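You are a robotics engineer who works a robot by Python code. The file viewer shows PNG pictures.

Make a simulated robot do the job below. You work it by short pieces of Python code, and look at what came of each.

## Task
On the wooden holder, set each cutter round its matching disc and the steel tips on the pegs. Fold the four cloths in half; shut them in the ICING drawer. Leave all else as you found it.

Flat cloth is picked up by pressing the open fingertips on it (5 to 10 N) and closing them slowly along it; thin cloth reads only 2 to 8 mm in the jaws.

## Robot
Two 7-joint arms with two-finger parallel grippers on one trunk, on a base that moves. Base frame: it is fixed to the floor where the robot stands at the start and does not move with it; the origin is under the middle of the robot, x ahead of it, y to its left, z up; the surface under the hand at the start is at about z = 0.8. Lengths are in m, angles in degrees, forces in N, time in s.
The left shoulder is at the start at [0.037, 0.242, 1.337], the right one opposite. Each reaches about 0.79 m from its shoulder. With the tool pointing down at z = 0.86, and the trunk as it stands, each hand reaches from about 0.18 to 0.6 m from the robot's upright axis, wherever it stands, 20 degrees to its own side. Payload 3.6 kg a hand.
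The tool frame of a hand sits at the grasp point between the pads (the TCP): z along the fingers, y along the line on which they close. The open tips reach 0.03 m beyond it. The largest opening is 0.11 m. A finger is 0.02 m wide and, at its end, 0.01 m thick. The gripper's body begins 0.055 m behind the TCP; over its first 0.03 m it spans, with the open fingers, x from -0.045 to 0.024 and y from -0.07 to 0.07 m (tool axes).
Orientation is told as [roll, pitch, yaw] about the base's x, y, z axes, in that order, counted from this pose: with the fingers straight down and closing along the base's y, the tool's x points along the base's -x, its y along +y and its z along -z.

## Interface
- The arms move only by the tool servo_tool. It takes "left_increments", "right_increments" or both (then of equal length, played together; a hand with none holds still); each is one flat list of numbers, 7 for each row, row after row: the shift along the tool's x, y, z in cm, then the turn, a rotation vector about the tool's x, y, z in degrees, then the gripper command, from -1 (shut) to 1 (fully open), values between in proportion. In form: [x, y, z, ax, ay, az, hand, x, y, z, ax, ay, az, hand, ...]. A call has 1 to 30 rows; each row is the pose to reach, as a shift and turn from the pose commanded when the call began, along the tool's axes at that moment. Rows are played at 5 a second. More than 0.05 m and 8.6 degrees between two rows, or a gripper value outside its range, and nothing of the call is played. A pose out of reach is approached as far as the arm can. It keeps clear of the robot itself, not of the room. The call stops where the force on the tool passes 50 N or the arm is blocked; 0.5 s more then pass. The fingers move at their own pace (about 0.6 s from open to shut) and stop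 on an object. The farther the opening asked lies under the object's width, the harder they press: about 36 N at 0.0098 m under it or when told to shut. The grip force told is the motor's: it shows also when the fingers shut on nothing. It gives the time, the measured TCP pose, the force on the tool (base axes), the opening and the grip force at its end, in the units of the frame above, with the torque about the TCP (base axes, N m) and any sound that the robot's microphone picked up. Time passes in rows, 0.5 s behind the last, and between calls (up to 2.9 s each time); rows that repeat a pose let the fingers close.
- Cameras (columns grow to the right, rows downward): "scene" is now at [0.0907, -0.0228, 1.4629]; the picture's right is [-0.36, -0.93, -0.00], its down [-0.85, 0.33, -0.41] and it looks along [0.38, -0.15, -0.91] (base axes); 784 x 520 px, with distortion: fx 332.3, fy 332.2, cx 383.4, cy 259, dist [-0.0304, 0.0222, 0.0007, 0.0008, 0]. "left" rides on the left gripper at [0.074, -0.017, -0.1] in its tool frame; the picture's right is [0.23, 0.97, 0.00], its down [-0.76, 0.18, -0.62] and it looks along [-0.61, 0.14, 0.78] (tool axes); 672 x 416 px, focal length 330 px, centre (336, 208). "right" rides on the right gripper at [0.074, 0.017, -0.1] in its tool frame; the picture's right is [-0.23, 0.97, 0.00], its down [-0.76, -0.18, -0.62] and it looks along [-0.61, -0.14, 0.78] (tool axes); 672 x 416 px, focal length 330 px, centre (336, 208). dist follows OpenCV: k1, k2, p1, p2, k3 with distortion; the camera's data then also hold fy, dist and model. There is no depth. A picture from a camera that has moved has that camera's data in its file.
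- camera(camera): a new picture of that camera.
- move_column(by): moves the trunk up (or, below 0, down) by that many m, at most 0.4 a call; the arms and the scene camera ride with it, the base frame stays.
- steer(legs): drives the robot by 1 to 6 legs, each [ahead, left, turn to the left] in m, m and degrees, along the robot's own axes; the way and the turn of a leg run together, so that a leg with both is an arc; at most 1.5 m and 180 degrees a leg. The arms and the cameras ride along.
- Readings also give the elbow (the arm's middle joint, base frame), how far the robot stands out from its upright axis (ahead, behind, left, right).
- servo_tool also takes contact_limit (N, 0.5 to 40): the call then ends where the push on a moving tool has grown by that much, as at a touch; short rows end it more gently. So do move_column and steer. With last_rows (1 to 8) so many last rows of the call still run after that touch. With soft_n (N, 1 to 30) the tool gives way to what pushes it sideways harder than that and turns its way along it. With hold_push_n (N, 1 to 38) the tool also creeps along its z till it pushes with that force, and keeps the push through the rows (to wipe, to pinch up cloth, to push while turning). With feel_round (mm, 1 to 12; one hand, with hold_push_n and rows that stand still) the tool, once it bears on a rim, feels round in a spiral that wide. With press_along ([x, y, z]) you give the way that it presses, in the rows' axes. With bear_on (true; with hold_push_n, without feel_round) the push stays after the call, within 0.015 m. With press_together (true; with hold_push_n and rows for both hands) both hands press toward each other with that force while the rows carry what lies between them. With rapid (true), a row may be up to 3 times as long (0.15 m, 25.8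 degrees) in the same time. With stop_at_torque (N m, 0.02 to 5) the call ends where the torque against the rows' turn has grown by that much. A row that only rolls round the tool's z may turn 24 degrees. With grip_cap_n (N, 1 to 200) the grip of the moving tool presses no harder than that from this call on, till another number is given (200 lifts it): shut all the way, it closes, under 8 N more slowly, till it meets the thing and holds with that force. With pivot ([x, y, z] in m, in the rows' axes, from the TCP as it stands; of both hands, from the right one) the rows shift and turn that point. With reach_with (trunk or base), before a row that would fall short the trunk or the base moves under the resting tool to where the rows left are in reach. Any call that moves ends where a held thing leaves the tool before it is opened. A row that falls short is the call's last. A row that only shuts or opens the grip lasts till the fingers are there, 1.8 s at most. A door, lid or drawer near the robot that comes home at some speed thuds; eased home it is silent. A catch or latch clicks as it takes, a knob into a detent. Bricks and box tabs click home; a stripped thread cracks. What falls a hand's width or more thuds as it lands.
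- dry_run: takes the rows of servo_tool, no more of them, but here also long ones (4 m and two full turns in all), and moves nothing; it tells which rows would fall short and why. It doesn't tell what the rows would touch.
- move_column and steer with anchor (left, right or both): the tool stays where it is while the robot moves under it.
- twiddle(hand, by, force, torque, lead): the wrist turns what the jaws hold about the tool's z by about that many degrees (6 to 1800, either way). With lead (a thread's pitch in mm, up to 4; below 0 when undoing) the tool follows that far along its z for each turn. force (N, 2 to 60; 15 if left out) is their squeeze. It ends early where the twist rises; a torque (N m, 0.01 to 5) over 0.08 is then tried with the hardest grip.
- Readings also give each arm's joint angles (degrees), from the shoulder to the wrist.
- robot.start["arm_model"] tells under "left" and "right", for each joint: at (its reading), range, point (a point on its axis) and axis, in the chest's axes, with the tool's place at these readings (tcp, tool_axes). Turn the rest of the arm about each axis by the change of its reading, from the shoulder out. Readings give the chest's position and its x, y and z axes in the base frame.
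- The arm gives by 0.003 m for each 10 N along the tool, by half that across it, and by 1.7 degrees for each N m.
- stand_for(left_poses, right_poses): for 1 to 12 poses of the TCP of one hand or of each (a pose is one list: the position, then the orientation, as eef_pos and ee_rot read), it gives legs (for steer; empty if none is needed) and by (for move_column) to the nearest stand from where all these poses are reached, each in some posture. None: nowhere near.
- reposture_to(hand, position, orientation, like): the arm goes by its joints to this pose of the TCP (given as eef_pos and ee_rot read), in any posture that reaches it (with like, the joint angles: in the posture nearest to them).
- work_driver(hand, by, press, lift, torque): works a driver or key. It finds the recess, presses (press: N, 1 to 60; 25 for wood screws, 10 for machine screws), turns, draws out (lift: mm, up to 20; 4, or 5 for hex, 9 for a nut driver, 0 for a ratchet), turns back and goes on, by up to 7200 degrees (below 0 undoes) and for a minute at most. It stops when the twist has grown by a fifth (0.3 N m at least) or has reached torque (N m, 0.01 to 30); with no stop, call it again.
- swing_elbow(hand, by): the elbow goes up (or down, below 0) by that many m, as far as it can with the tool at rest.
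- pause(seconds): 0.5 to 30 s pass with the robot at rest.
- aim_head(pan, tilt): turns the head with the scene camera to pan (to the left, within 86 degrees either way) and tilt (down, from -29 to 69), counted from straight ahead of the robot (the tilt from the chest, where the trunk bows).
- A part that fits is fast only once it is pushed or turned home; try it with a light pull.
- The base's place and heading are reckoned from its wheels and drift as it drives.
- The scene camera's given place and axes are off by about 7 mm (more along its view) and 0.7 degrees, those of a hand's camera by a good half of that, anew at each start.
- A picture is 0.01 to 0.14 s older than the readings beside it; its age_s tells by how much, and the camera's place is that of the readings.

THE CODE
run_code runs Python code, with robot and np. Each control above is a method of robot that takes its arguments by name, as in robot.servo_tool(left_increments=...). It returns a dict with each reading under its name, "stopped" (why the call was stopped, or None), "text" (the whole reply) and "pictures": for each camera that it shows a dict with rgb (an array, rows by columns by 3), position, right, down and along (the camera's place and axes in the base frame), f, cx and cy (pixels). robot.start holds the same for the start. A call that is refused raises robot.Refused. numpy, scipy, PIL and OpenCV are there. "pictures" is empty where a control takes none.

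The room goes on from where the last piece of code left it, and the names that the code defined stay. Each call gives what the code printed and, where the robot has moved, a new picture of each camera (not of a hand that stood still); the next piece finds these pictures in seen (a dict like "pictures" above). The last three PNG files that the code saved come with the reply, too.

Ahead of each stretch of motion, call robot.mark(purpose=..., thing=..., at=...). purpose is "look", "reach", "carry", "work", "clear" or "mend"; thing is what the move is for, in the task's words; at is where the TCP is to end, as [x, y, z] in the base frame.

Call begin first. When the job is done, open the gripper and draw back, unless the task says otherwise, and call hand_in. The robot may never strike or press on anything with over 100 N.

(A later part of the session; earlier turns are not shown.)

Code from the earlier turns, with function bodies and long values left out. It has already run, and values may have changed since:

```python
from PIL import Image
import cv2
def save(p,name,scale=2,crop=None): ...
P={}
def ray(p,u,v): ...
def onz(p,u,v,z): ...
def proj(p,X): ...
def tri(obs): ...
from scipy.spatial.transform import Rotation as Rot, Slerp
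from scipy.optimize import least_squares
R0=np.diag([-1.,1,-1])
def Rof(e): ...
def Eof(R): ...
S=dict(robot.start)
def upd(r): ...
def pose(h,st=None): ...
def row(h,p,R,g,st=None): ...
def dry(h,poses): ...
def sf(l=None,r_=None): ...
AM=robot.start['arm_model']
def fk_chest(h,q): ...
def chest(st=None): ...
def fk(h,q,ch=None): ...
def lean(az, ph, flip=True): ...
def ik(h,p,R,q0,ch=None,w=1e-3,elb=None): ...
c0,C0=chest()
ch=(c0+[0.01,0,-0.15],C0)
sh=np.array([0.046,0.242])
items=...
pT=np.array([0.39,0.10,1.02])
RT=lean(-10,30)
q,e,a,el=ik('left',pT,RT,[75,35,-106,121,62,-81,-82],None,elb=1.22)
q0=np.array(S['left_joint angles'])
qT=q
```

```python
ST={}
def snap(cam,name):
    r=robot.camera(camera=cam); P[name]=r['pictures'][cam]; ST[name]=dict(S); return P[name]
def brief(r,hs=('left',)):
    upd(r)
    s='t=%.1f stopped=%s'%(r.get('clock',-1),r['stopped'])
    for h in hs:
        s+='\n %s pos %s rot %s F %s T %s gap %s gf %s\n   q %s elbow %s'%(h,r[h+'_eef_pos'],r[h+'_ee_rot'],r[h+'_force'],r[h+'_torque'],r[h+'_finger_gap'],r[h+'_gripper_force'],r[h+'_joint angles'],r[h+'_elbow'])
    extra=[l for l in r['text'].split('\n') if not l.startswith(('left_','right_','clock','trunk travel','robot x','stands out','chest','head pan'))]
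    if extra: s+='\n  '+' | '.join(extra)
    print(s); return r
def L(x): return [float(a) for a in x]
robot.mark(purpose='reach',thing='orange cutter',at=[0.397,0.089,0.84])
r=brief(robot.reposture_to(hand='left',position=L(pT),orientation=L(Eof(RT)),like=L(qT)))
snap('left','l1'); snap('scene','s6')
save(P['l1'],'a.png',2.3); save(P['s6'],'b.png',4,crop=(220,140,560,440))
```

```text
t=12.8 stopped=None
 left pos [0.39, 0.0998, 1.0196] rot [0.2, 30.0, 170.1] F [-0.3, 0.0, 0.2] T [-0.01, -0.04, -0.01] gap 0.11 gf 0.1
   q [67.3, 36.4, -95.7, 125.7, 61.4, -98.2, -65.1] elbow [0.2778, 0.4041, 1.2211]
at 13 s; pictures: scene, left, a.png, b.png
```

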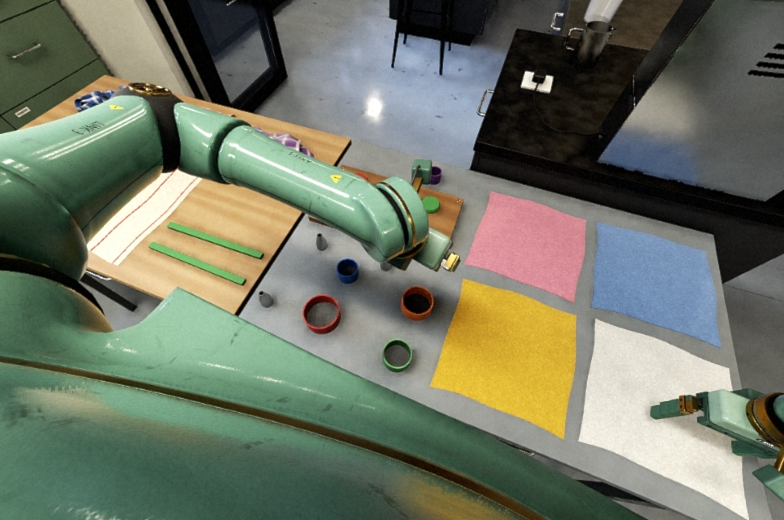

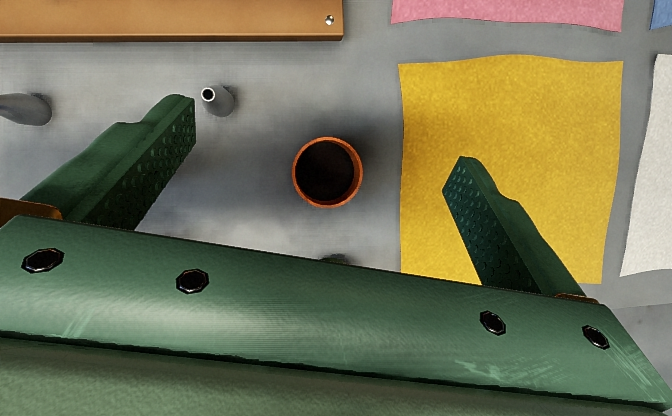

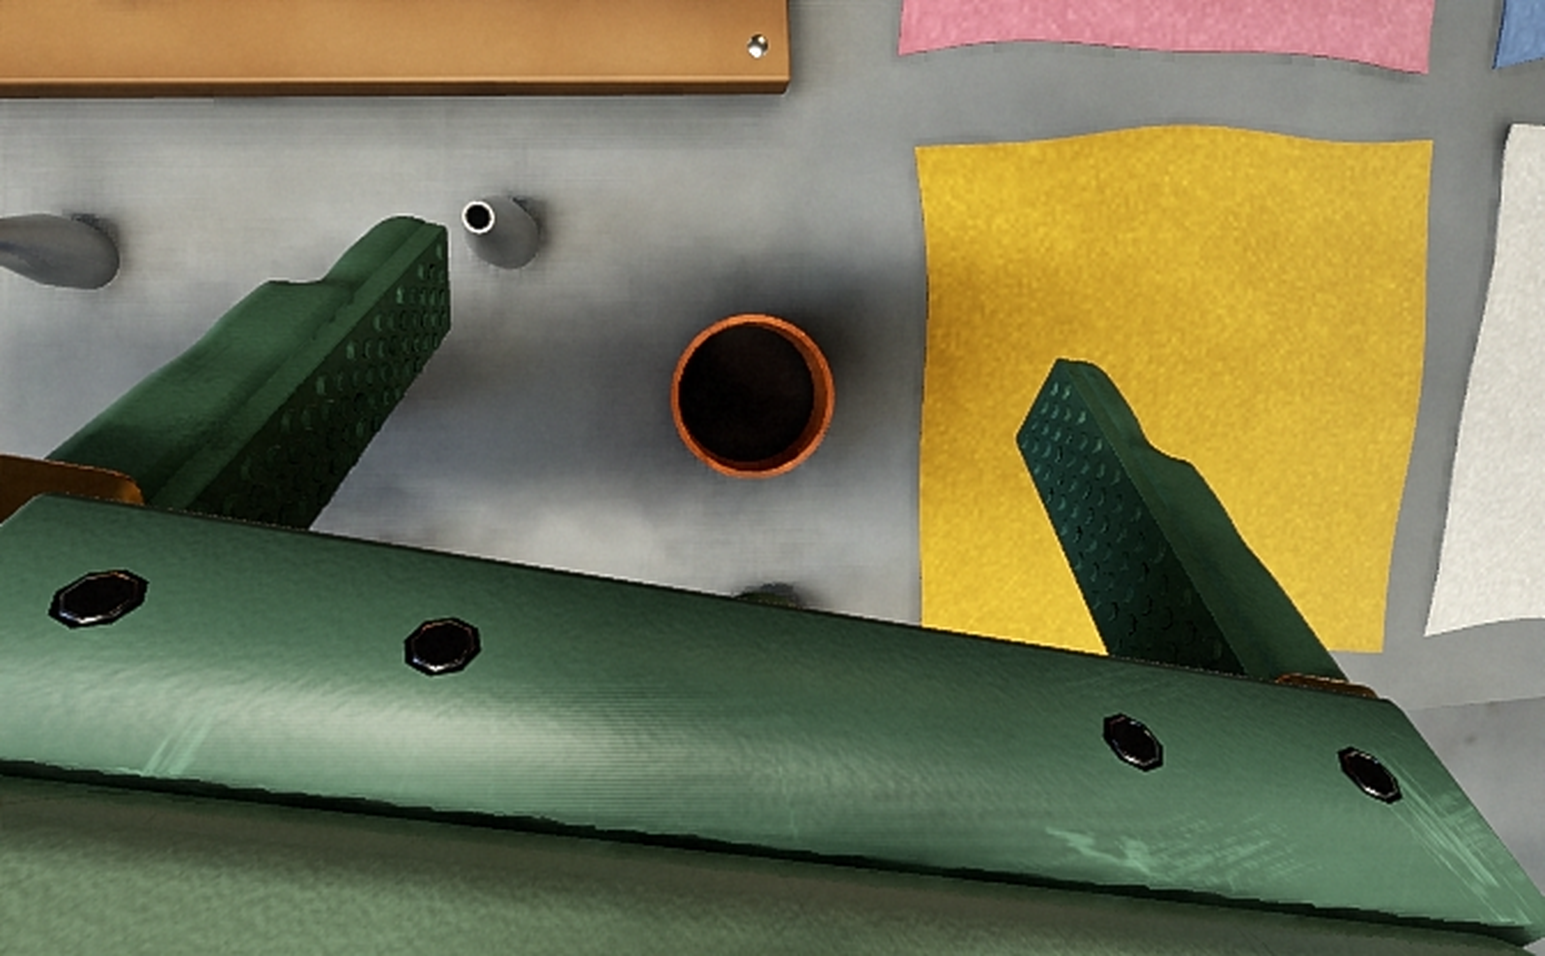

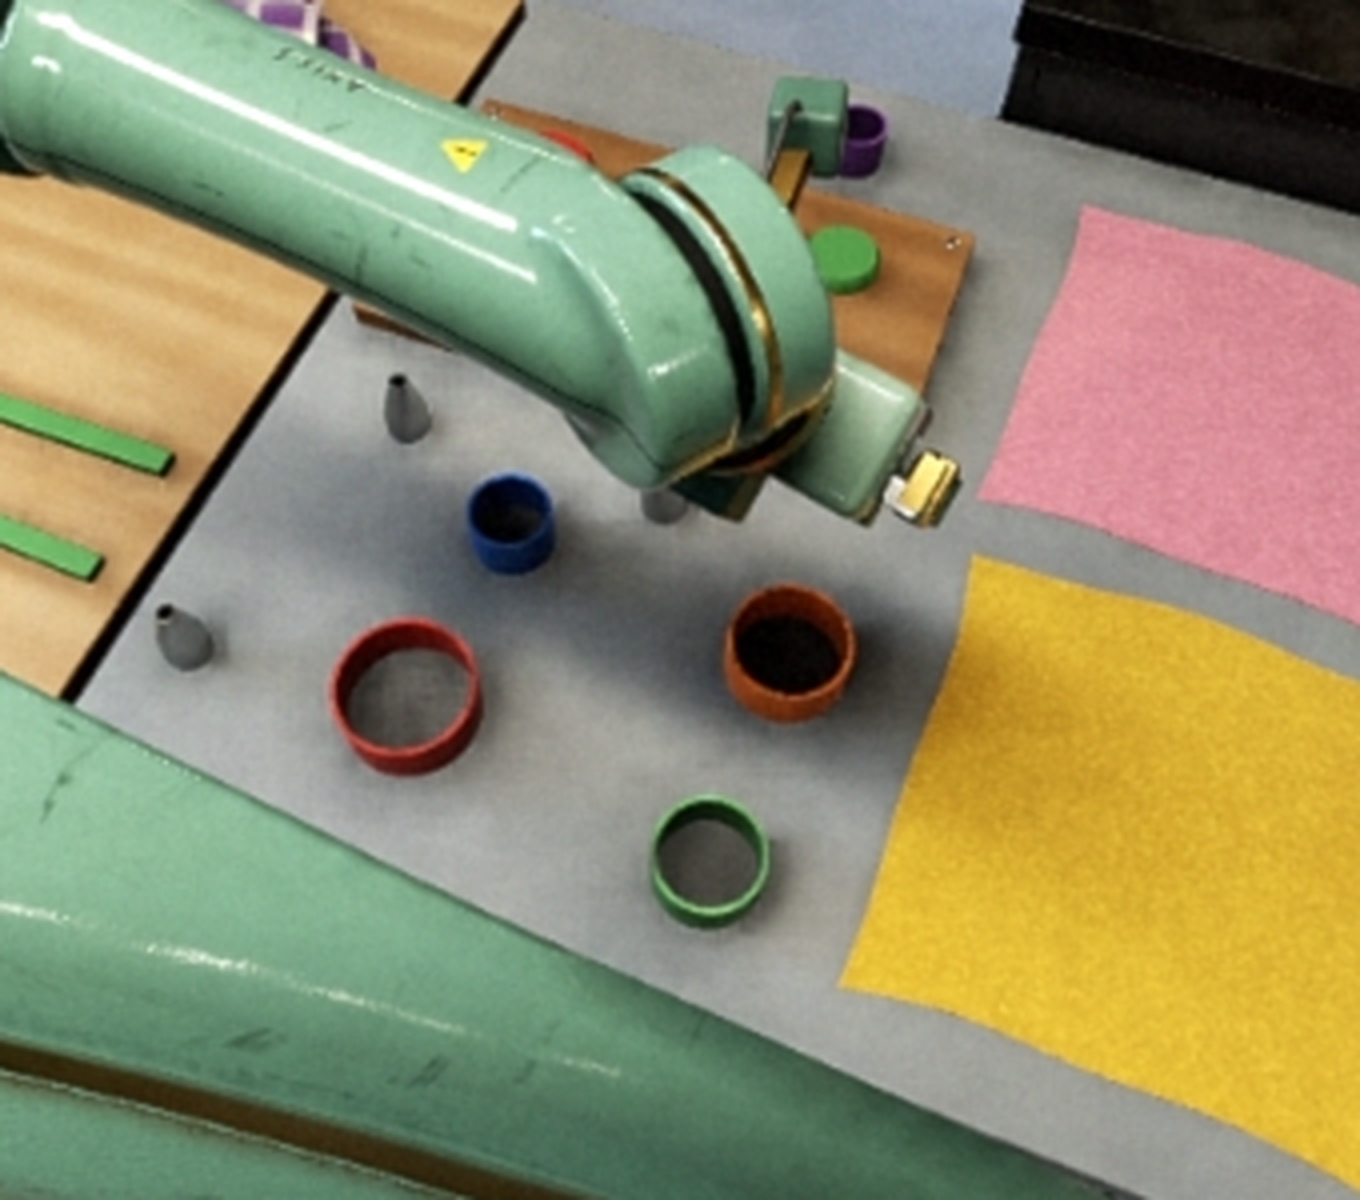

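```python
r=brief(robot.move_column(by=-0.10,anchor='right'),('left','right'))
print(S['chest position'],S['chest axes'],S['trunk travel left (down, up)'],S['stands out'])
snap('left','l2'); snap('scene','s7')
save(P['l2'],'a.png',2.3)
```

```text
t=14.9 stopped=None
 left pos [0.3905, 0.1002, 0.9204] rot [0.2, 30.0, 170.1] F [-0.2, -0.1, 0.4] T [0.01, -0.01, 0.0] gap 0.11 gf 0.0
   q [67.5, 36.9, -93.9, 129.7, 61.5, -103.6, -62.1] elbow [0.2911, 0.406, 1.1069]
 right pos [0.3663, -0.4401, 0.8596] rot [-0.3, -0.1, 0.5] F [0.1, 0.3, -0.1] T [-0.03, 0.02, -0.01] gap 0.11 gf 0.0
   q [54.5, 78.6, -78.1, 105.5, 94.8, -76.2, 50.7] elbow [0.129, -0.5422, 1.1809]
[0.0385, -0.0001, 1.238] [[0.9944, 0.0, -0.1058], [0.0, 1.0, 0.0001], [0.1058, -0.0001, 0.9944]] [-0.351, 0.412] [0.43, 0.27, 0.47, 0.61]
at 15 s; pictures: scene, left, a.png
```

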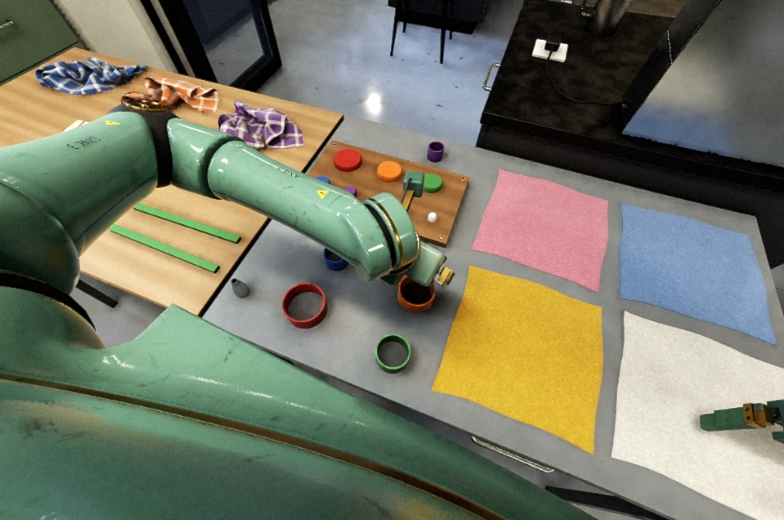

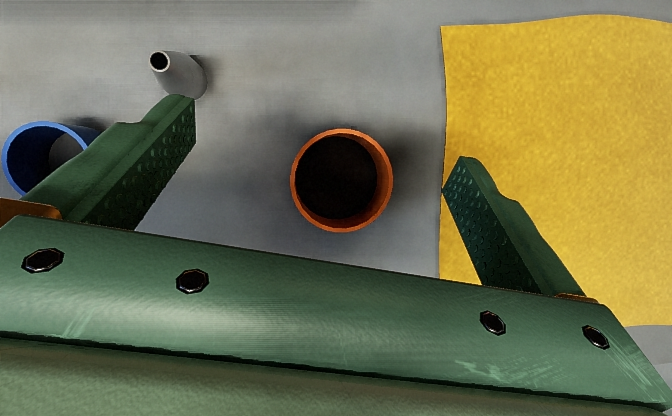

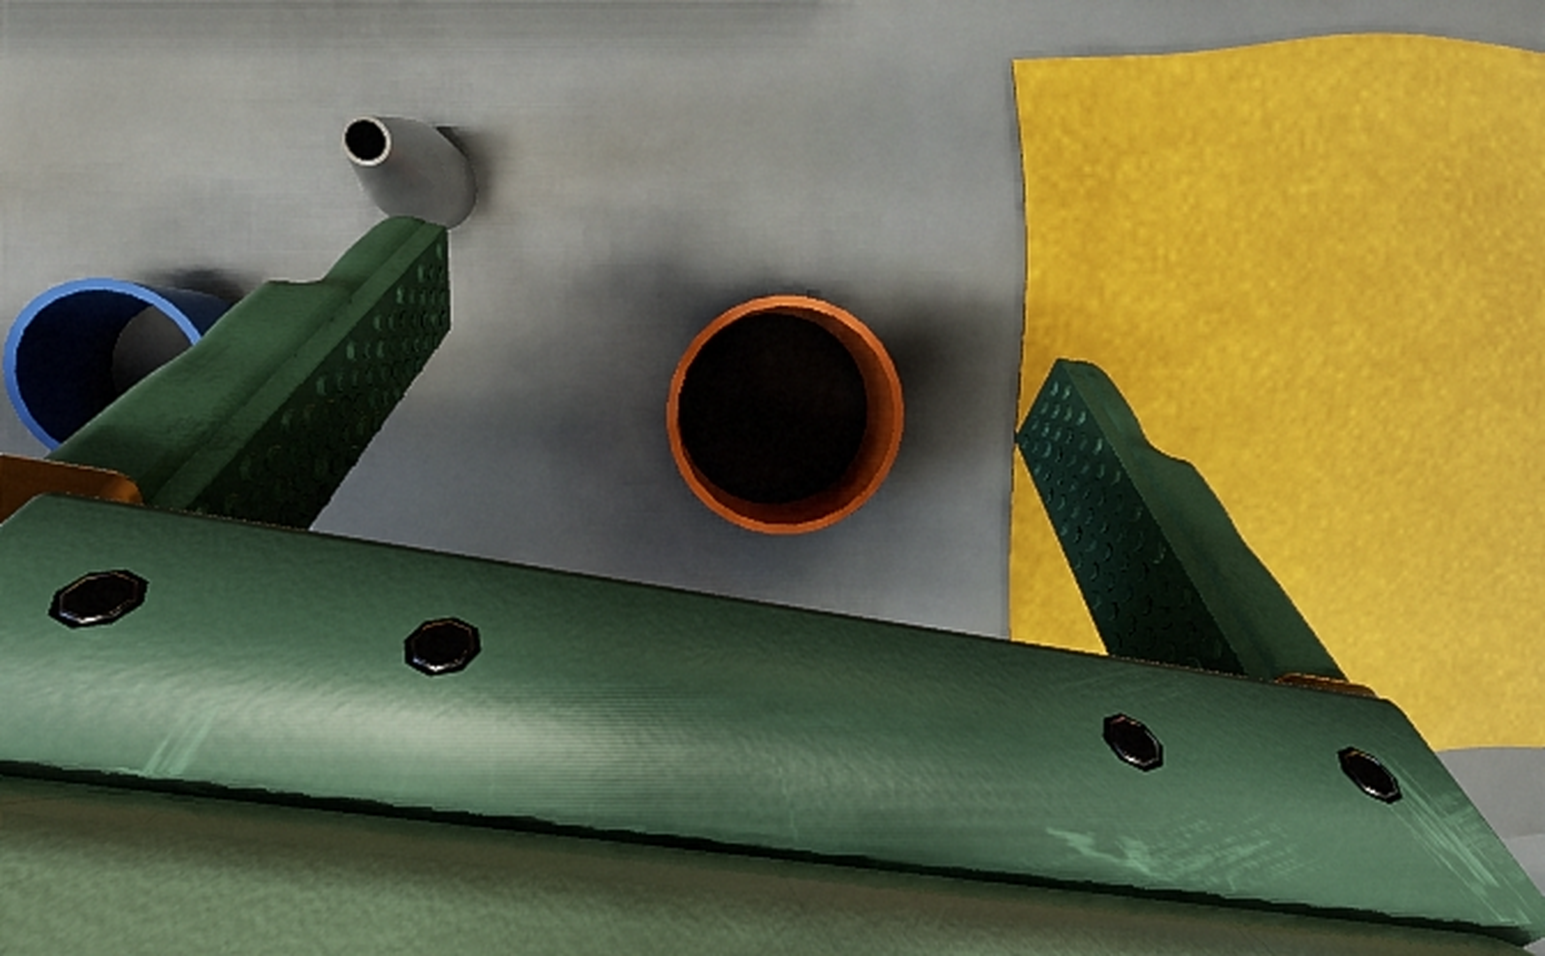

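```python
from scipy.ndimage import map_coordinates, gaussian_filter
def circ(c,r,n=(0,0,1),ang=None):
    n=np.array(n,float);n/=np.linalg.norm(n); a=np.array([1.,0,0]);a=a-n*(a@n);a/=np.linalg.norm(a);b=np.cross(n,a)
    ang=np.radians(np.arange(0,360,4.) if ang is None else ang)
    return np.array(c)+r*(np.outer(np.cos(ang),a)+np.outer(np.sin(ang),b))
def feat(p,kind):
    a=p['rgb'].astype(float); R_,G,B=a[...,0],a[...,1],a[...,2]
    return dict(orange=R_-B,red=R_-G,green=G-R_,blue=B-R_,purple=B-G,lum=a.mean(2),yellow=R_-B)[kind]
def edges(p,F,c,r,sign,w=3,n=(0,0,1),ang=None,thr=4):
    ang=np.arange(0,360,4.) if ang is None else np.array(ang,float)
    uv=proj(p,circ(c,r,n,ang)); uv2=proj(p,circ(c,r,n,ang+.5)); uo=proj(p,circ(c,r*1.02,n,ang))
    t=uv2-uv; N=np.stack([t[:,1],-t[:,0]],1); N/=np.linalg.norm(N,axis=1)[:,None]; N*=np.sign(((uo-uv)*N).sum(1))[:,None]
    s=np.arange(-w,w+.01,.1); out=[]
    Fs=gaussian_filter(F,0.6)
    for a,x,nn in zip(ang,uv,N):
        q=x+np.outer(s,nn)
        if q.min()<1 or q[:,0].max()>F.shape[1]-1 or q[:,1].max()>F.shape[0]-1: continue
        v=map_coordinates(Fs,[q[:,1]-.5,q[:,0]-.5],order=3,prefilter=False); g=-sign*np.gradient(v,s)
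        if sign==0: g=np.abs(np.gradient(v,s))
        i=g.argmax()
        if 0<i<len(s)-1 and g[i]>thr: out.append(q[i])
    return np.array(out).reshape(-1,2)
def rays(p,uv):
    uv=np.atleast_2d(uv); x=(uv[:,0]-p['cx'])/p['f']; y=(uv[:,1]-p['cy'])/p.get('fy',p['f'])
    if 'dist' in p:
        K=np.array([[p['f'],0,p['cx']],[0,p['fy'],p['cy']],[0,0,1]]); xy=cv2.undistortPoints(uv.reshape(-1,1,2).astype(float),K,np.array(p['dist'])).reshape(-1,2); x,y=xy.T
    return np.outer(x,p['right'])+np.outer(y,p['down'])+np.array(p['along'])
def cres(p,uv,c,r,n=(0,0,1)):
    n=np.array(n,float);n/=np.linalg.norm(n); d=rays(p,uv); o=np.array(p['position']); s=((np.array(c)-o)@n)/(d@n)
    return (np.linalg.norm(o+d*s[:,None]-c,axis=1)-r)/s*p['f']
def overlay(p,name,curves=(),pts=(),scale=4,crop=None):
    a=p['rgb']; crop=crop or (0,0,a.shape[1],a.shape[0])
    im=np.array(Image.fromarray(a).crop(crop).resize((int((crop[2]-crop[0])*scale),int((crop[3]-crop[1])*scale)),Image.BICUBIC))
    for cv in curves:
        uv=(proj(p,cv)-crop[:2])*scale
        for x,y in uv: cv2.circle(im,(int(x),int(y)),1,(0,255,255),-1)
    for q in pts:
        for x,y in (np.atleast_2d(q)-crop[:2])*scale: cv2.circle(im,(int(x),int(y)),1,(255,255,255),-1)
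    Image.fromarray(im).save(name)
X,e=tri([('l0',1017/2.3,162/2.3),('l1',753/2.3,396/2.3),('l2',786/2.3,414/2.3)]);print('ring top',X,e)
print('yellow corner',tri([('l0',299.1,175.7),('l1',916/2.3,147/2.3),('l2',1014/2.3,59/2.3)]))
print('yellow corner l1 l2',tri([('l1',916/2.3,147/2.3),('l2',1014/2.3,59/2.3)]))
print('tip',tri([('l0',540.4,202.6),('l1',478/2.3,217/2.3),('l2',366/2.3,140/2.3)]))
print('screw',tri([('l0',854/2.3,526/2.3),('l1',757/2.3,45/2.3)]))
x=np.r_[X,0.0335]
for w in (5,2):
    E={k:edges(P[k],feat(P[k],'orange'),x[:3],x[3],1,w) for k in('l1','l2')}
    s=least_squares(lambda x:np.concatenate([cres(P[k],E[k],x[:3],x[3]) for k in E]),x,loss='soft_l1',f_scale=.3,x_scale=.001); x=s.x; print(x,np.std(s.fun))
overlay(P['l2'],'a.png',[circ(x[:3],x[3]),circ([x[0],x[1],.8],x[3]-.003)],[E['l2']],6,(270,110,420,250))
overlay(P['l0'],'b.png',[circ(x[:3],x[3]),circ([x[0],x[1],.8],x[3]-.003)],[],6,(360,0,520,140))
```

```text
ring top [0.3884 0.0833 0.8065] [np.float64(3.7), np.float64(1.5), np.float64(2.3)]
yellow corner (array([0.5063, 0.0058, 0.7813]), [np.float64(0.7), np.float64(2.1), np.float64(2.2)])
yellow corner l1 l2 (array([0.4977, 0.0156, 0.8085]), [np.float64(0.5), np.float64(0.5)])
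tip (array([0.4575, 0.1932, 0.83  ]), [np.float64(1.8), np.float64(1.4), np.float64(2.2)])
screw (array([0.5374, 0.0829, 0.7992]), [np.float64(0.9), np.float64(0.9)])
[0.3898 0.084  0.8219 0.0347] 0.17110062384381458
[0.3907 0.0848 0.8311 0.0338] 0.3280983630155055
at 15 s; pictures: a.png, b.png
```

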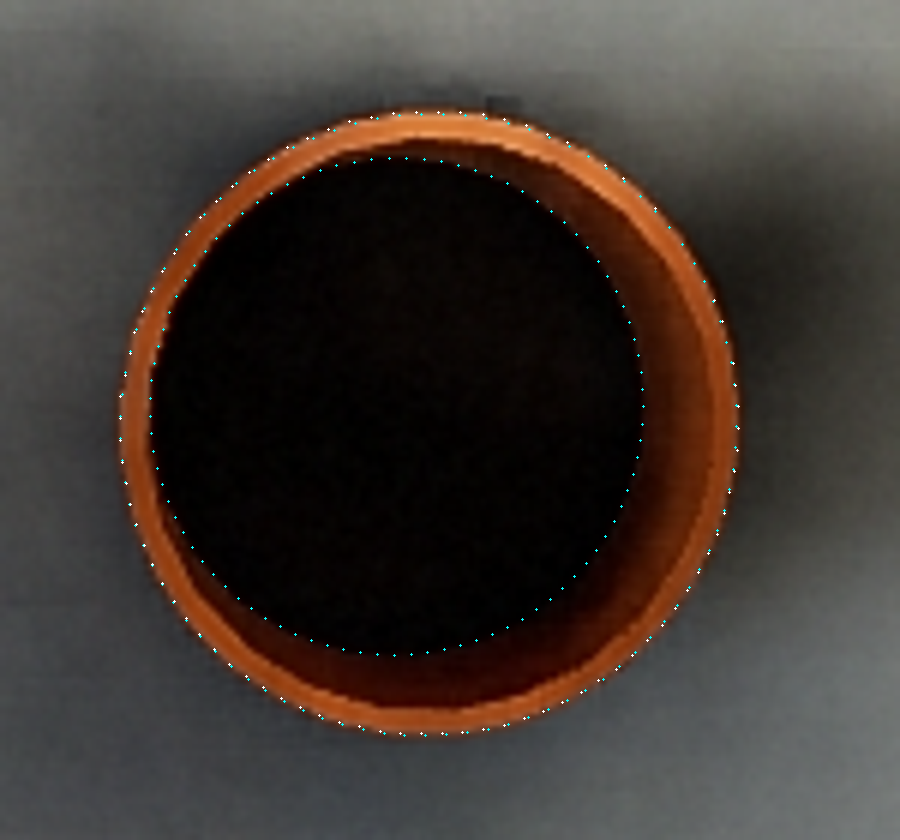

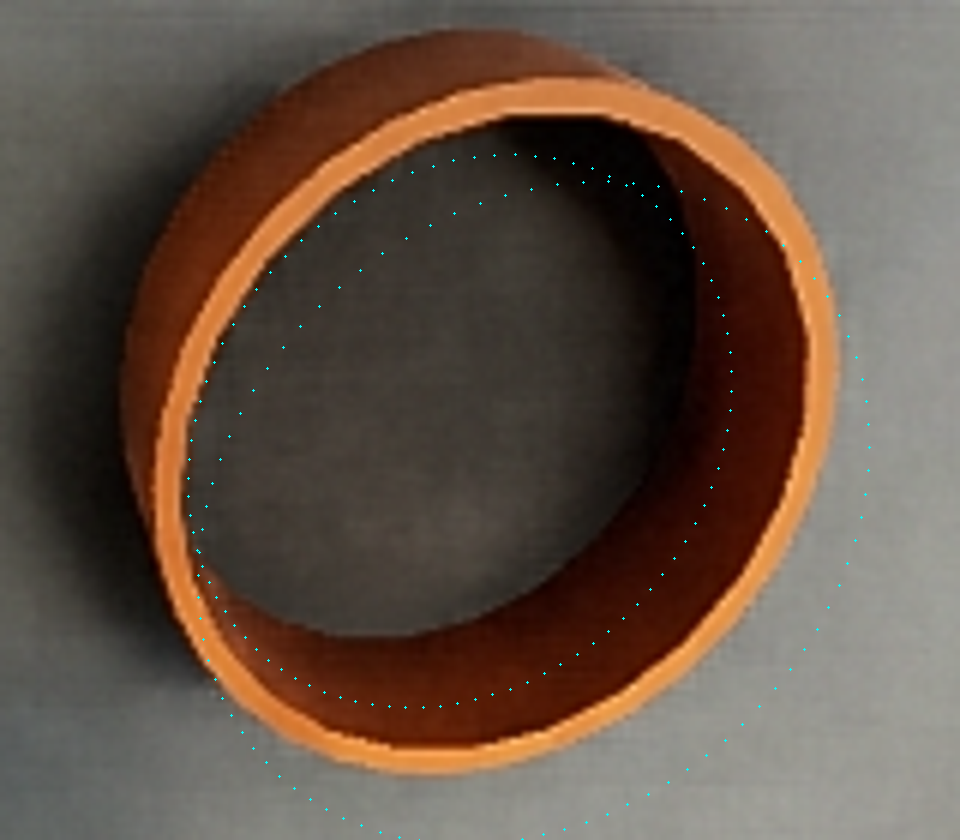

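```python
def corr(p,d):
    # d: shift in camera axes (m) and rotation (deg) in camera axes
    Rc=np.stack([p['right'],p['down'],p['along']],1); q=dict(p)
    q['position']=np.array(p['position'])+Rc@d[:3]; R2=Rc@Rot.from_rotvec(d[3:6],degrees=True).as_matrix()
    q['right'],q['down'],q['along']=R2.T; return q
def incam(p,t,R):
    q=dict(p); q['position']=R.T@(p['position']-t)
    for k in('right','down','along'): q[k]=R.T@p[k]
    return q
ST['l0']=dict(robot.start); ST['r0']=dict(robot.start)
CT={'left':incam(P['l0'],*pose('left',ST['l0'])),'right':incam(P['r0'],*pose('right',ST['r0']))}
for k in('l1','l2'): print(incam(P[k],*pose('left',ST[k]))['position'])
# orange top rim in l0: inner + outer edge from bright rim
pl0=np.array([[580,77],[700,112],[800,215],[836,360],[800,520],[700,660],[560,750],[440,772],[290,735],[190,640],[155,500],[185,350],[290,200],[430,108]])/6+[360,0]
Eo={'l0':pl0,'l1':edges(P['l1'],feat(P['l1'],'orange'),x[:3],x[3],1,2),'l2':edges(P['l2'],feat(P['l2'],'orange'),x[:3],x[3],1,2)}
feats={'yel':([.5,.015,.8],{'l0':(688,404),'l1':(916,147),'l2':(1014,59)}),
 'tip':([.457,.193,.845],{'l0':(1243,466),'l1':(478,217),'l2':(366,140)}),
 'screw':([.537,.083,.815],{'l0':(854,526),'l1':(757,45)}),
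 'pink':([.53,.014,.8],{'l0':(696,487),'l1':(899,54)}),
 'bc':([.52,.07,.8],{'l0':(828,472),'l1':(786,93)})}
fing=np.array([(194.3,98.5),(195.9,143),(459.7,156.4),(441.7,191.2)])
padl=np.array([(176,500),(311,527),(1243,672),(1108,654)])/2.3   # points farther up the same four pad edges
scr=np.array([(97,598),(442,646),(1131,741),(1368,774)])/2.3
names=list(feats)
def shift(p,d):
    q=dict(p); q['position']=p['position']+d[:3]; Rr=Rot.from_rotvec(d[3:],degrees=True).as_matrix()
    for k in('right','down','along'): q[k]=Rr@p[k]
    return q
def res(v,verbose=False):
    d=v[:6]; w,g,zt,xs,zs,a,b=v[6:13]; ring=v[13:17]; e0=v[17:23]; e1=v[23:29]; pts=v[29:].reshape(-1,3)
    ct=corr(CT['left'],d); out=[]
    f1=(proj(ct,[[w,-g,zt],[-w,-g,zt],[w,g,zt],[-w,g,zt]])-fing).ravel(); out.append(f1/0.7)
    f2=[]
    for (sx,sy),uv in zip([(1,-1),(-1,-1),(1,1),(-1,1)],padl):
        A,B=proj(ct,[[sx*w,sy*g,zt],[sx*w,sy*g,-.02]]); t=(B-A)/np.linalg.norm(B-A); f2.append(t[0]*(uv-A)[1]-t[1]*(uv-A)[0])
    out.append(np.array(f2)/1.5)
    f3=(proj(ct,[[xs,-b,zs],[xs,-a,zs],[xs,a,zs],[xs,b,zs]])-scr).ravel(); out.append(f3/1.0)
    out.append([(w-.01)/.0005,(g-.055)/.0005,(zt-.03)/.002,(xs-.024)/.003])
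    out.append(d[:3]/[.003,.003,.005]); out.append(d[3:]/.35)
    out.append(e0/[.003,.003,.003,.25,.25,.25]); out.append(e1/[.0006,.0006,.0006,.08,.08,.08])
    cams={'l0':shift(corr(P['l0'],d),e0),'l1':shift(corr(P['l1'],d),e1),'l2':corr(P['l2'],d)}
    for k in cams: out.append(cres(cams[k],Eo[k],ring[:3],ring[3])/(0.5*np.sqrt(len(Eo[k])/8)))
    for n,X in zip(names,pts):
        for k,uv in feats[n][1].items(): out.append((proj(cams[k],X)[0]-np.array(uv)/2.3)/0.6)
    if verbose: print(f1,f2,f3,sep='\n')
    return np.concatenate(out)
v0=np.r_[np.zeros(6),.01,.055,.03,.024,-.06,.03,.06,x,np.zeros(12),np.array([feats[n][0] for n in names]).ravel()]
s=least_squares(res,v0,x_scale='jac'); v=s.x; res(v,True); print(s.cost); sd=np.sqrt(np.diag(np.linalg.inv(s.jac.T@s.jac)))
print('d',v[:6],sd[:6]);print('geo',v[6:13]);print('ring',v[13:17],sd[13:17]);print(v[17:23],v[23:29]);print(dict(zip(names,v[29:].reshape(-1,3))))
print(corr(CT['left'],v[:6])['position'])
```

```text
[ 0.0751 -0.0169 -0.0996]
[ 0.075  -0.0168 -0.0998]
[-0.298  -0.0589 -0.388   0.027   0.1418 -0.6778 -0.5396  0.3084]
[np.float64(3.3468339887421052), np.float64(-1.5646169999488606), np.float64(1.3675579863853926), np.float64(-0.07485059410458916)]
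[ 0.2345 -0.6149 -0.0786 -0.3906 -0.2435  0.4965  0.1366  0.7231]
11.290782719847416
d [ 0.0035  0.003   0.0081  0.3591 -0.0492  0.0964] [0.0004 0.0011 0.0018 0.1636 0.1589 0.0921]
geo [ 0.0096  0.0552  0.0297  0.0228 -0.0636  0.0247  0.0451]
ring [0.3887 0.0812 0.83   0.0329] [0.0009 0.0005 0.0029 0.0003]
[0.0006 0.0001 0.     0.0442 0.0176 0.0065] [ 0.0001  0.      0.     -0.0003 -0.0245 -0.0013]
{'yel': array([0.4969, 0.0098, 0.7978]), 'tip': array([0.4524, 0.1831, 0.8414]), 'screw': array([0.5277, 0.0809, 0.8125]), 'pink': array([0.5336, 0.0191, 0.7984]), 'bc': array([0.5147, 0.0674, 0.799 ])}
[ 0.0657 -0.0125 -0.0959]
at 15 s; pictures: none, as the robot has not moved
```

```python
def Rcam(p): 
    M=np.stack([p['right'],p['down'],p['along']],1); U,_,V=np.linalg.svd(M); return U@V
RCT={'left':Rot.from_matrix([pose('left',ST[k])[1].T@Rcam(P[k]) for k in('l0','l1','l2')]).mean().as_matrix(),'right':pose('right',ST['r0'])[1].T@Rcam(P['r0'])}
NOM={'left':np.array([.074,-.017,-.1]),'right':np.array([.074,.017,-.1])}
for h in NOM:
    CT[h]=dict(CT[h]); CT[h]['position']=NOM[h]; CT[h]['right'],CT[h]['down'],CT[h]['along']=RCT[h].T
def tpose(k):
    h='left' if k[0]=='l' else 'right'
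    return np.array(ST[k][h+'_eef_pos']),Rcam(P[k])@RCT[h].T
def rigid(k):
    h='left' if k[0]=='l' else 'right'; t,R=tpose(k); q=dict(P[k]); q['position']=t+R@NOM[h]; return q
Pold=dict(P)
for k in('l0','l1','l2'): P[k]=rigid(k)
s=least_squares(res,v0,x_scale='jac'); v=s.x; res(v,True); print(s.cost); sd=np.sqrt(np.diag(np.linalg.inv(s.jac.T@s.jac)))
print('d',v[:6],sd[:6]);print('geo',v[6:13]);print('ring',v[13:17],sd[13:17]);print(v[17:23],v[23:29]);print(dict(zip(names,v[29:].reshape(-1,3))))
print(corr(CT['left'],v[:6])['position'])
DC={'left':v[:6].copy(),'right':np.zeros(6)}
def cam(k):
    return corr(rigid(k),DC['left' if k[0]=='l' else 'right'])
def camT(k):
    h='left' if k[0]=='l' else 'right'; q=corr(CT[h],DC[h]); q['rgb']=P[k]['rgb']; return q
ring=v[13:17]
overlay(cam('l0'),'b.png',[circ(ring[:3],ring[3]),circ([ring[0],ring[1],.7985],ring[3]-.003),circ([ring[0],ring[1],.7985],ring[3])],[],6,(360,0,520,140))
```

```text
[-0.3805 -0.1092 -0.4214  0.0185  0.2202 -0.7067 -0.5159  0.3044]
[np.float64(3.613743184150181), np.float64(-1.4280045013324028), np.float64(1.0324908512479425), np.float64(-0.27698960471053624)]
[ 0.2523 -0.6342 -0.1    -0.4028 -0.2751  0.508   0.1567  0.7506]
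12.45463053312811
d [ 0.0026  0.004   0.0092  0.4303 -0.0712  0.1077] [0.0004 0.0011 0.0018 0.1636 0.1589 0.092 ]
geo [ 0.0097  0.0553  0.0302  0.023  -0.0631  0.0246  0.045 ]
ring [0.3869 0.0824 0.8282 0.0329] [0.0009 0.0005 0.0029 0.0003]
[-0.001   0.0011 -0.0006  0.0443  0.0374  0.0291] [ 0.0001  0.0001  0.      0.0049 -0.0221 -0.0004]
{'yel': array([0.4954, 0.0108, 0.7957]), 'tip': array([0.4508, 0.1845, 0.8396]), 'screw': array([0.5263, 0.082 , 0.8104]), 'pink': array([0.5323, 0.0201, 0.7963]), 'bc': array([0.5134, 0.0685, 0.7969])}
[ 0.066  -0.0125 -0.0953]
at 15 s; pictures: b.png
```

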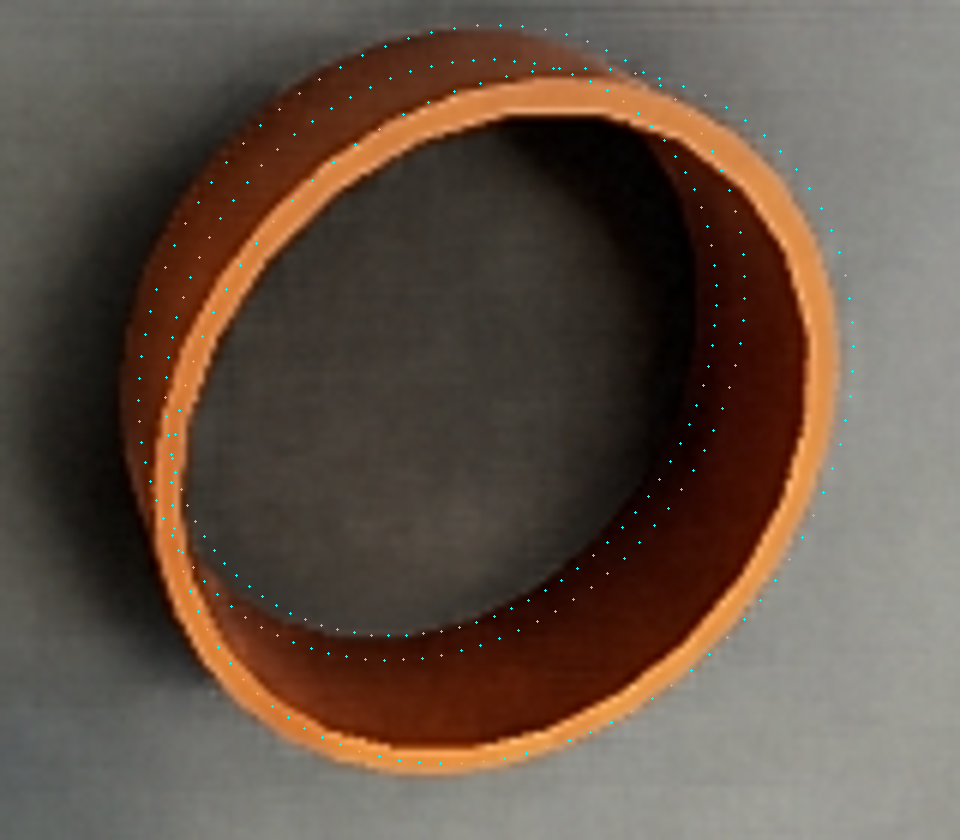

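```python
GR={'left':1.0,'right':1.0}
def gcmd(gap): return float(np.clip(gap/0.055-1,-1,1))
def dense(h,wps,blend):
    t,R=pose(h); pts=[(t,R,GR[h])]
    for w in wps:
        p,Rw,g=(list(w)+[None,None])[:3]
        pts.append((np.array(p,float) if p is not None else pts[-1][0],Rw if Rw is not None else pts[-1][1],g if g is not None else pts[-1][2]))
    n=len(pts)-1; u=np.linspace(0,n,200*n+1)
    Pp=np.stack([np.interp(u,range(n+1),[a[0][i] for a in pts]) for i in range(3)],1)
    for j in range(1,n):   # round the corners
        l0=np.linalg.norm(pts[j][0]-pts[j-1][0]); l1=np.linalg.norm(pts[j+1][0]-pts[j][0])
        if min(l0,l1)<1e-4 or blend<=0: continue
        a=min(.5,blend/l0); b=min(.5,blend/l1); i0=int(round(200*(j-a))); i1=int(round(200*(j+b)))
        A,B=Pp[i0].copy(),Pp[i1].copy(); s=np.r_[np.linspace(0,.5,200*j-i0,endpoint=False),np.linspace(.5,1,i1-200*j+1)][:,None]
        Pp[i0:i1+1]=(1-s)**2*A+2*s*(1-s)*pts[j][0]+s*s*B
    Rr=Slerp(range(n+1),Rot.from_matrix([a[1] for a in pts]))(u); G=np.interp(u,range(n+1),[a[2] for a in pts])
    return Pp,Rr,G
def plan(paths,step=.04,astep=7.5,blend=.03,ease=True,hold=0,nmin=1):
    D={h:dense(h,w,blend) for h,w in paths.items()}
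    cost=np.max([np.maximum(np.linalg.norm(np.diff(d[0],axis=0),axis=1)/step,np.degrees((d[1][:-1].inv()*d[1][1:]).magnitude())/astep) for d in D.values()],axis=0)+1e-7
    c=np.r_[0,np.cumsum(cost)]; T=c[-1]
    n=max(nmin,int(np.ceil(T+(1.6 if ease and T>1 else 0))))
    wt=np.ones(n)
    if ease and n>=3: wt[0]=.55; wt[-1]=.35; wt[-2]=min(wt[-2],.8)
    f=np.cumsum(wt)/wt.sum(); idx=np.minimum(np.searchsorted(c,f*T-1e-9),len(c)-1); idx[-1]=len(c)-1
    idx=list(idx)+[idx[-1]]*hold
    return {h:[(d[0][i],d[1][i].as_matrix(),float(d[2][i])) for i in idx] for h,d in D.items()}
def rowsof(pl): return {h+'_increments':[float(x) for p,R,g in w for x in row(h,p,R,g)] for h,w in pl.items()}
def play(pl,check=True,quiet=False,**kw):
    n=len(next(iter(pl.values())))
    for i in range(0,n,30):
        part={h:w[i:i+30] for h,w in pl.items()}; rw=rowsof(part)
        if check:
            d=robot.dry_run(**rw)['text']
            if 'every row is in reach' not in d: print('DRY:',d); raise RuntimeError('not in reach')
        r=robot.servo_tool(**rw,**kw); upd(r)
        for h in part: GR[h]=part[h][-1][2]
        if r['stopped']: break
    if not quiet: brief(r,tuple(pl))
    return r
def go(h,wps,step=.04,astep=7.5,blend=.03,ease=True,hold=0,nmin=1,check=True,quiet=False,**kw):
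    return play(plan({h:wps},step,astep,blend,ease,hold,nmin),check,quiet,**kw)
def grip(h,g,n=1,**kw):
    r=robot.servo_tool(**{h+'_increments':[0,0,0,0,0,0,float(g)]*n},**kw); GR[h]=g; return brief(r,(h,))
ZT=0.797
Rg=lean(-10,30); G=np.array([0.3869,0.0824,0.818]); pg=G-0.02*Rg[:,2]; print(pg)
robot.mark(purpose='reach',thing='orange cutter',at=L(pg))
go('left',[(pg+[0,0,.04],Rg,gcmd(.09)),(pg,Rg,gcmd(.088))],step=.025,blend=.015)
snap('left','l3')
overlay(cam('l3'),'a.png',[circ(ring[:3],ring[3])],[],2.3)
```

```text
[0.3771 0.0841 0.8353]
t=16.5 stopped=None
 left pos [0.3768, 0.0846, 0.8346] rot [0.1, 29.9, 170.0] F [-0.4, 0.2, 0.4] T [-0.03, -0.03, -0.01] gap 0.0901 gf 0.1
   q [58.7, 32.2, -100.0, 119.0, 45.4, -94.4, -63.2] elbow [0.2769, 0.3839, 1.063]
  left joints allow a turn about the tool's z of: [140.0, -250.0]
at 16 s; pictures: scene, left, a.png
```

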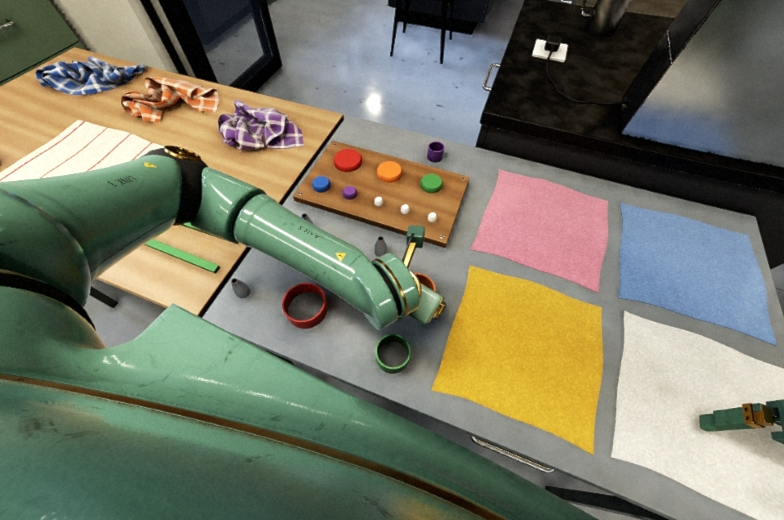

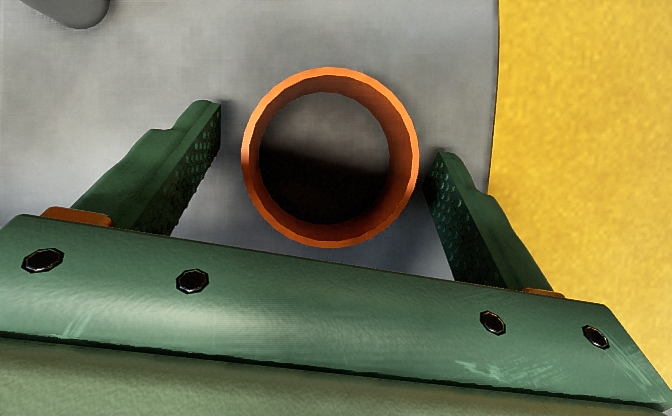

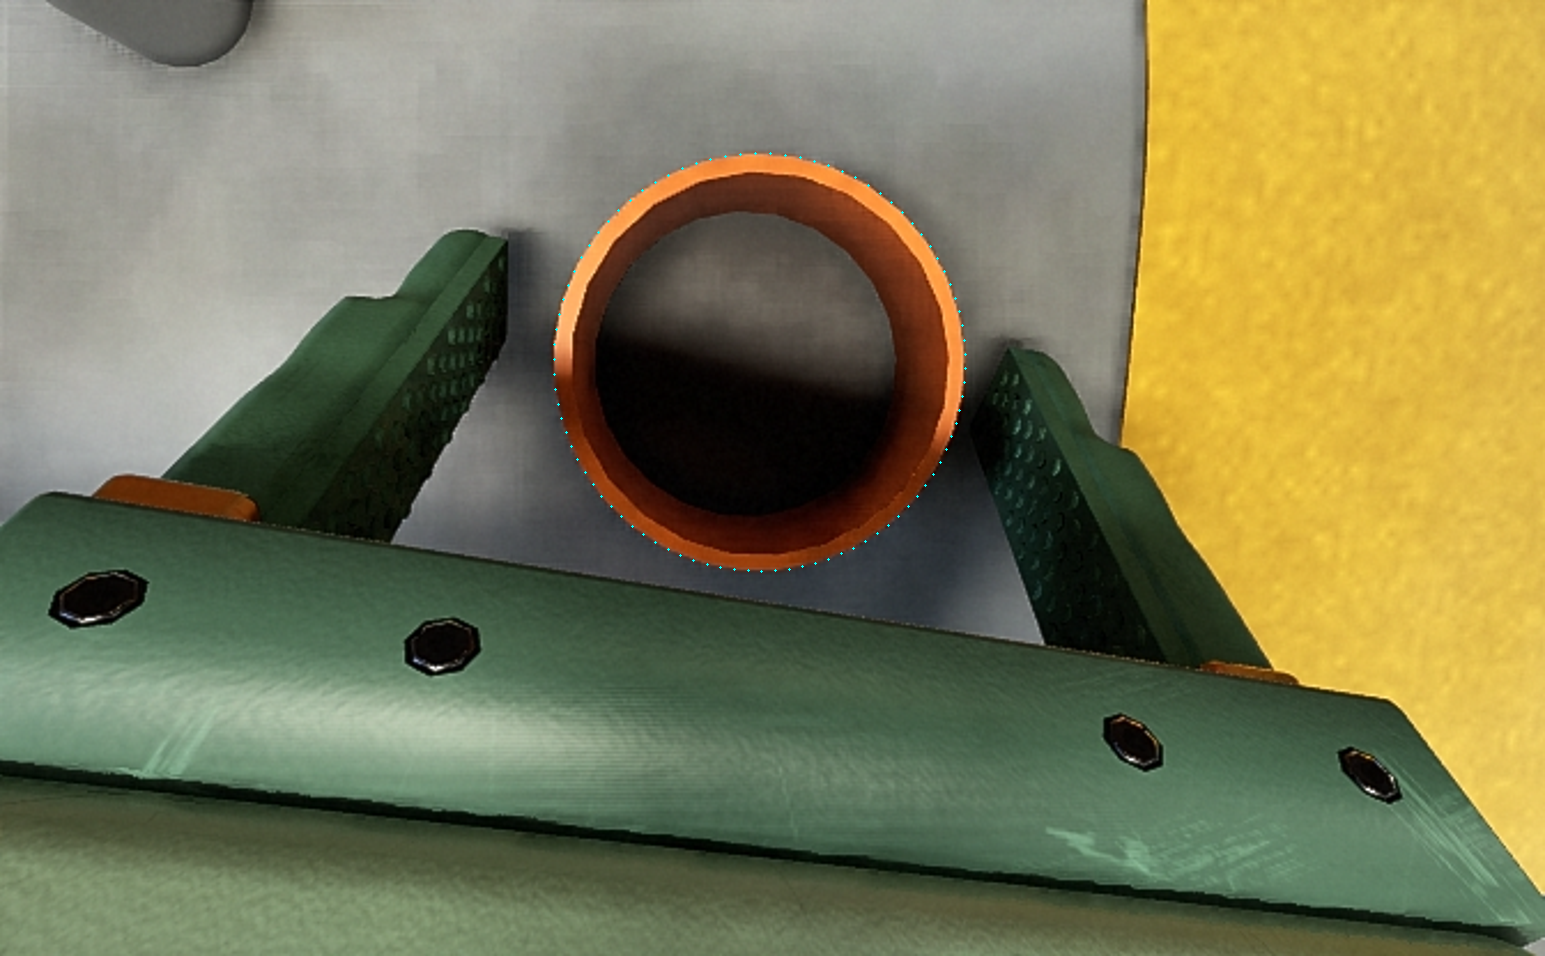

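```python
grip('left',-1,grip_cap_n=15)
snap('left','l4')
Rp=lean(2,30); D=np.array([0.645,0.259]); 
pa=np.r_[D,0.818+0.014+0.045]-0.02*Rp[:,2]
robot.mark(purpose='carry',thing='orange cutter',at=L(pa-[0,0,.045]))
t,R=pose('left')
go('left',[(t+[0,0,.085],R),(pa+[-.03,-.02,.035],Rp),(pa,Rp)],blend=.04)
snap('left','l5'); snap('scene','s8')
save(P['l5'],'a.png',2.3)
```

```text
t=18.2 stopped=None
 left pos [0.3769, 0.0838, 0.8349] rot [-0.2, 30.2, 169.9] F [-0.7, 0.0, 1.3] T [-0.02, -0.03, -0.02] gap 0.065 gf 13.8
   q [58.6, 32.0, -100.0, 118.9, 45.2, -94.8, -63.1] elbow [0.2771, 0.3828, 1.0622]
  left joints allow a turn about the tool's z of: [140.0, -250.0]
t=21.6 stopped=None
 left pos [0.6347, 0.2585, 0.8929] rot [0.2, 30.0, -178.0] F [-0.5, 0.2, 0.1] T [-0.03, -0.04, -0.01] gap 0.0648 gf 13.5
   q [71.8, 36.9, -83.2, 74.3, 68.2, -65.0, -112.9] elbow [0.3022, 0.406, 1.13]
  left joints allow a turn about the tool's z of: [60.0, -350.0]
at 22 s; pictures: scene, left, a.png
```

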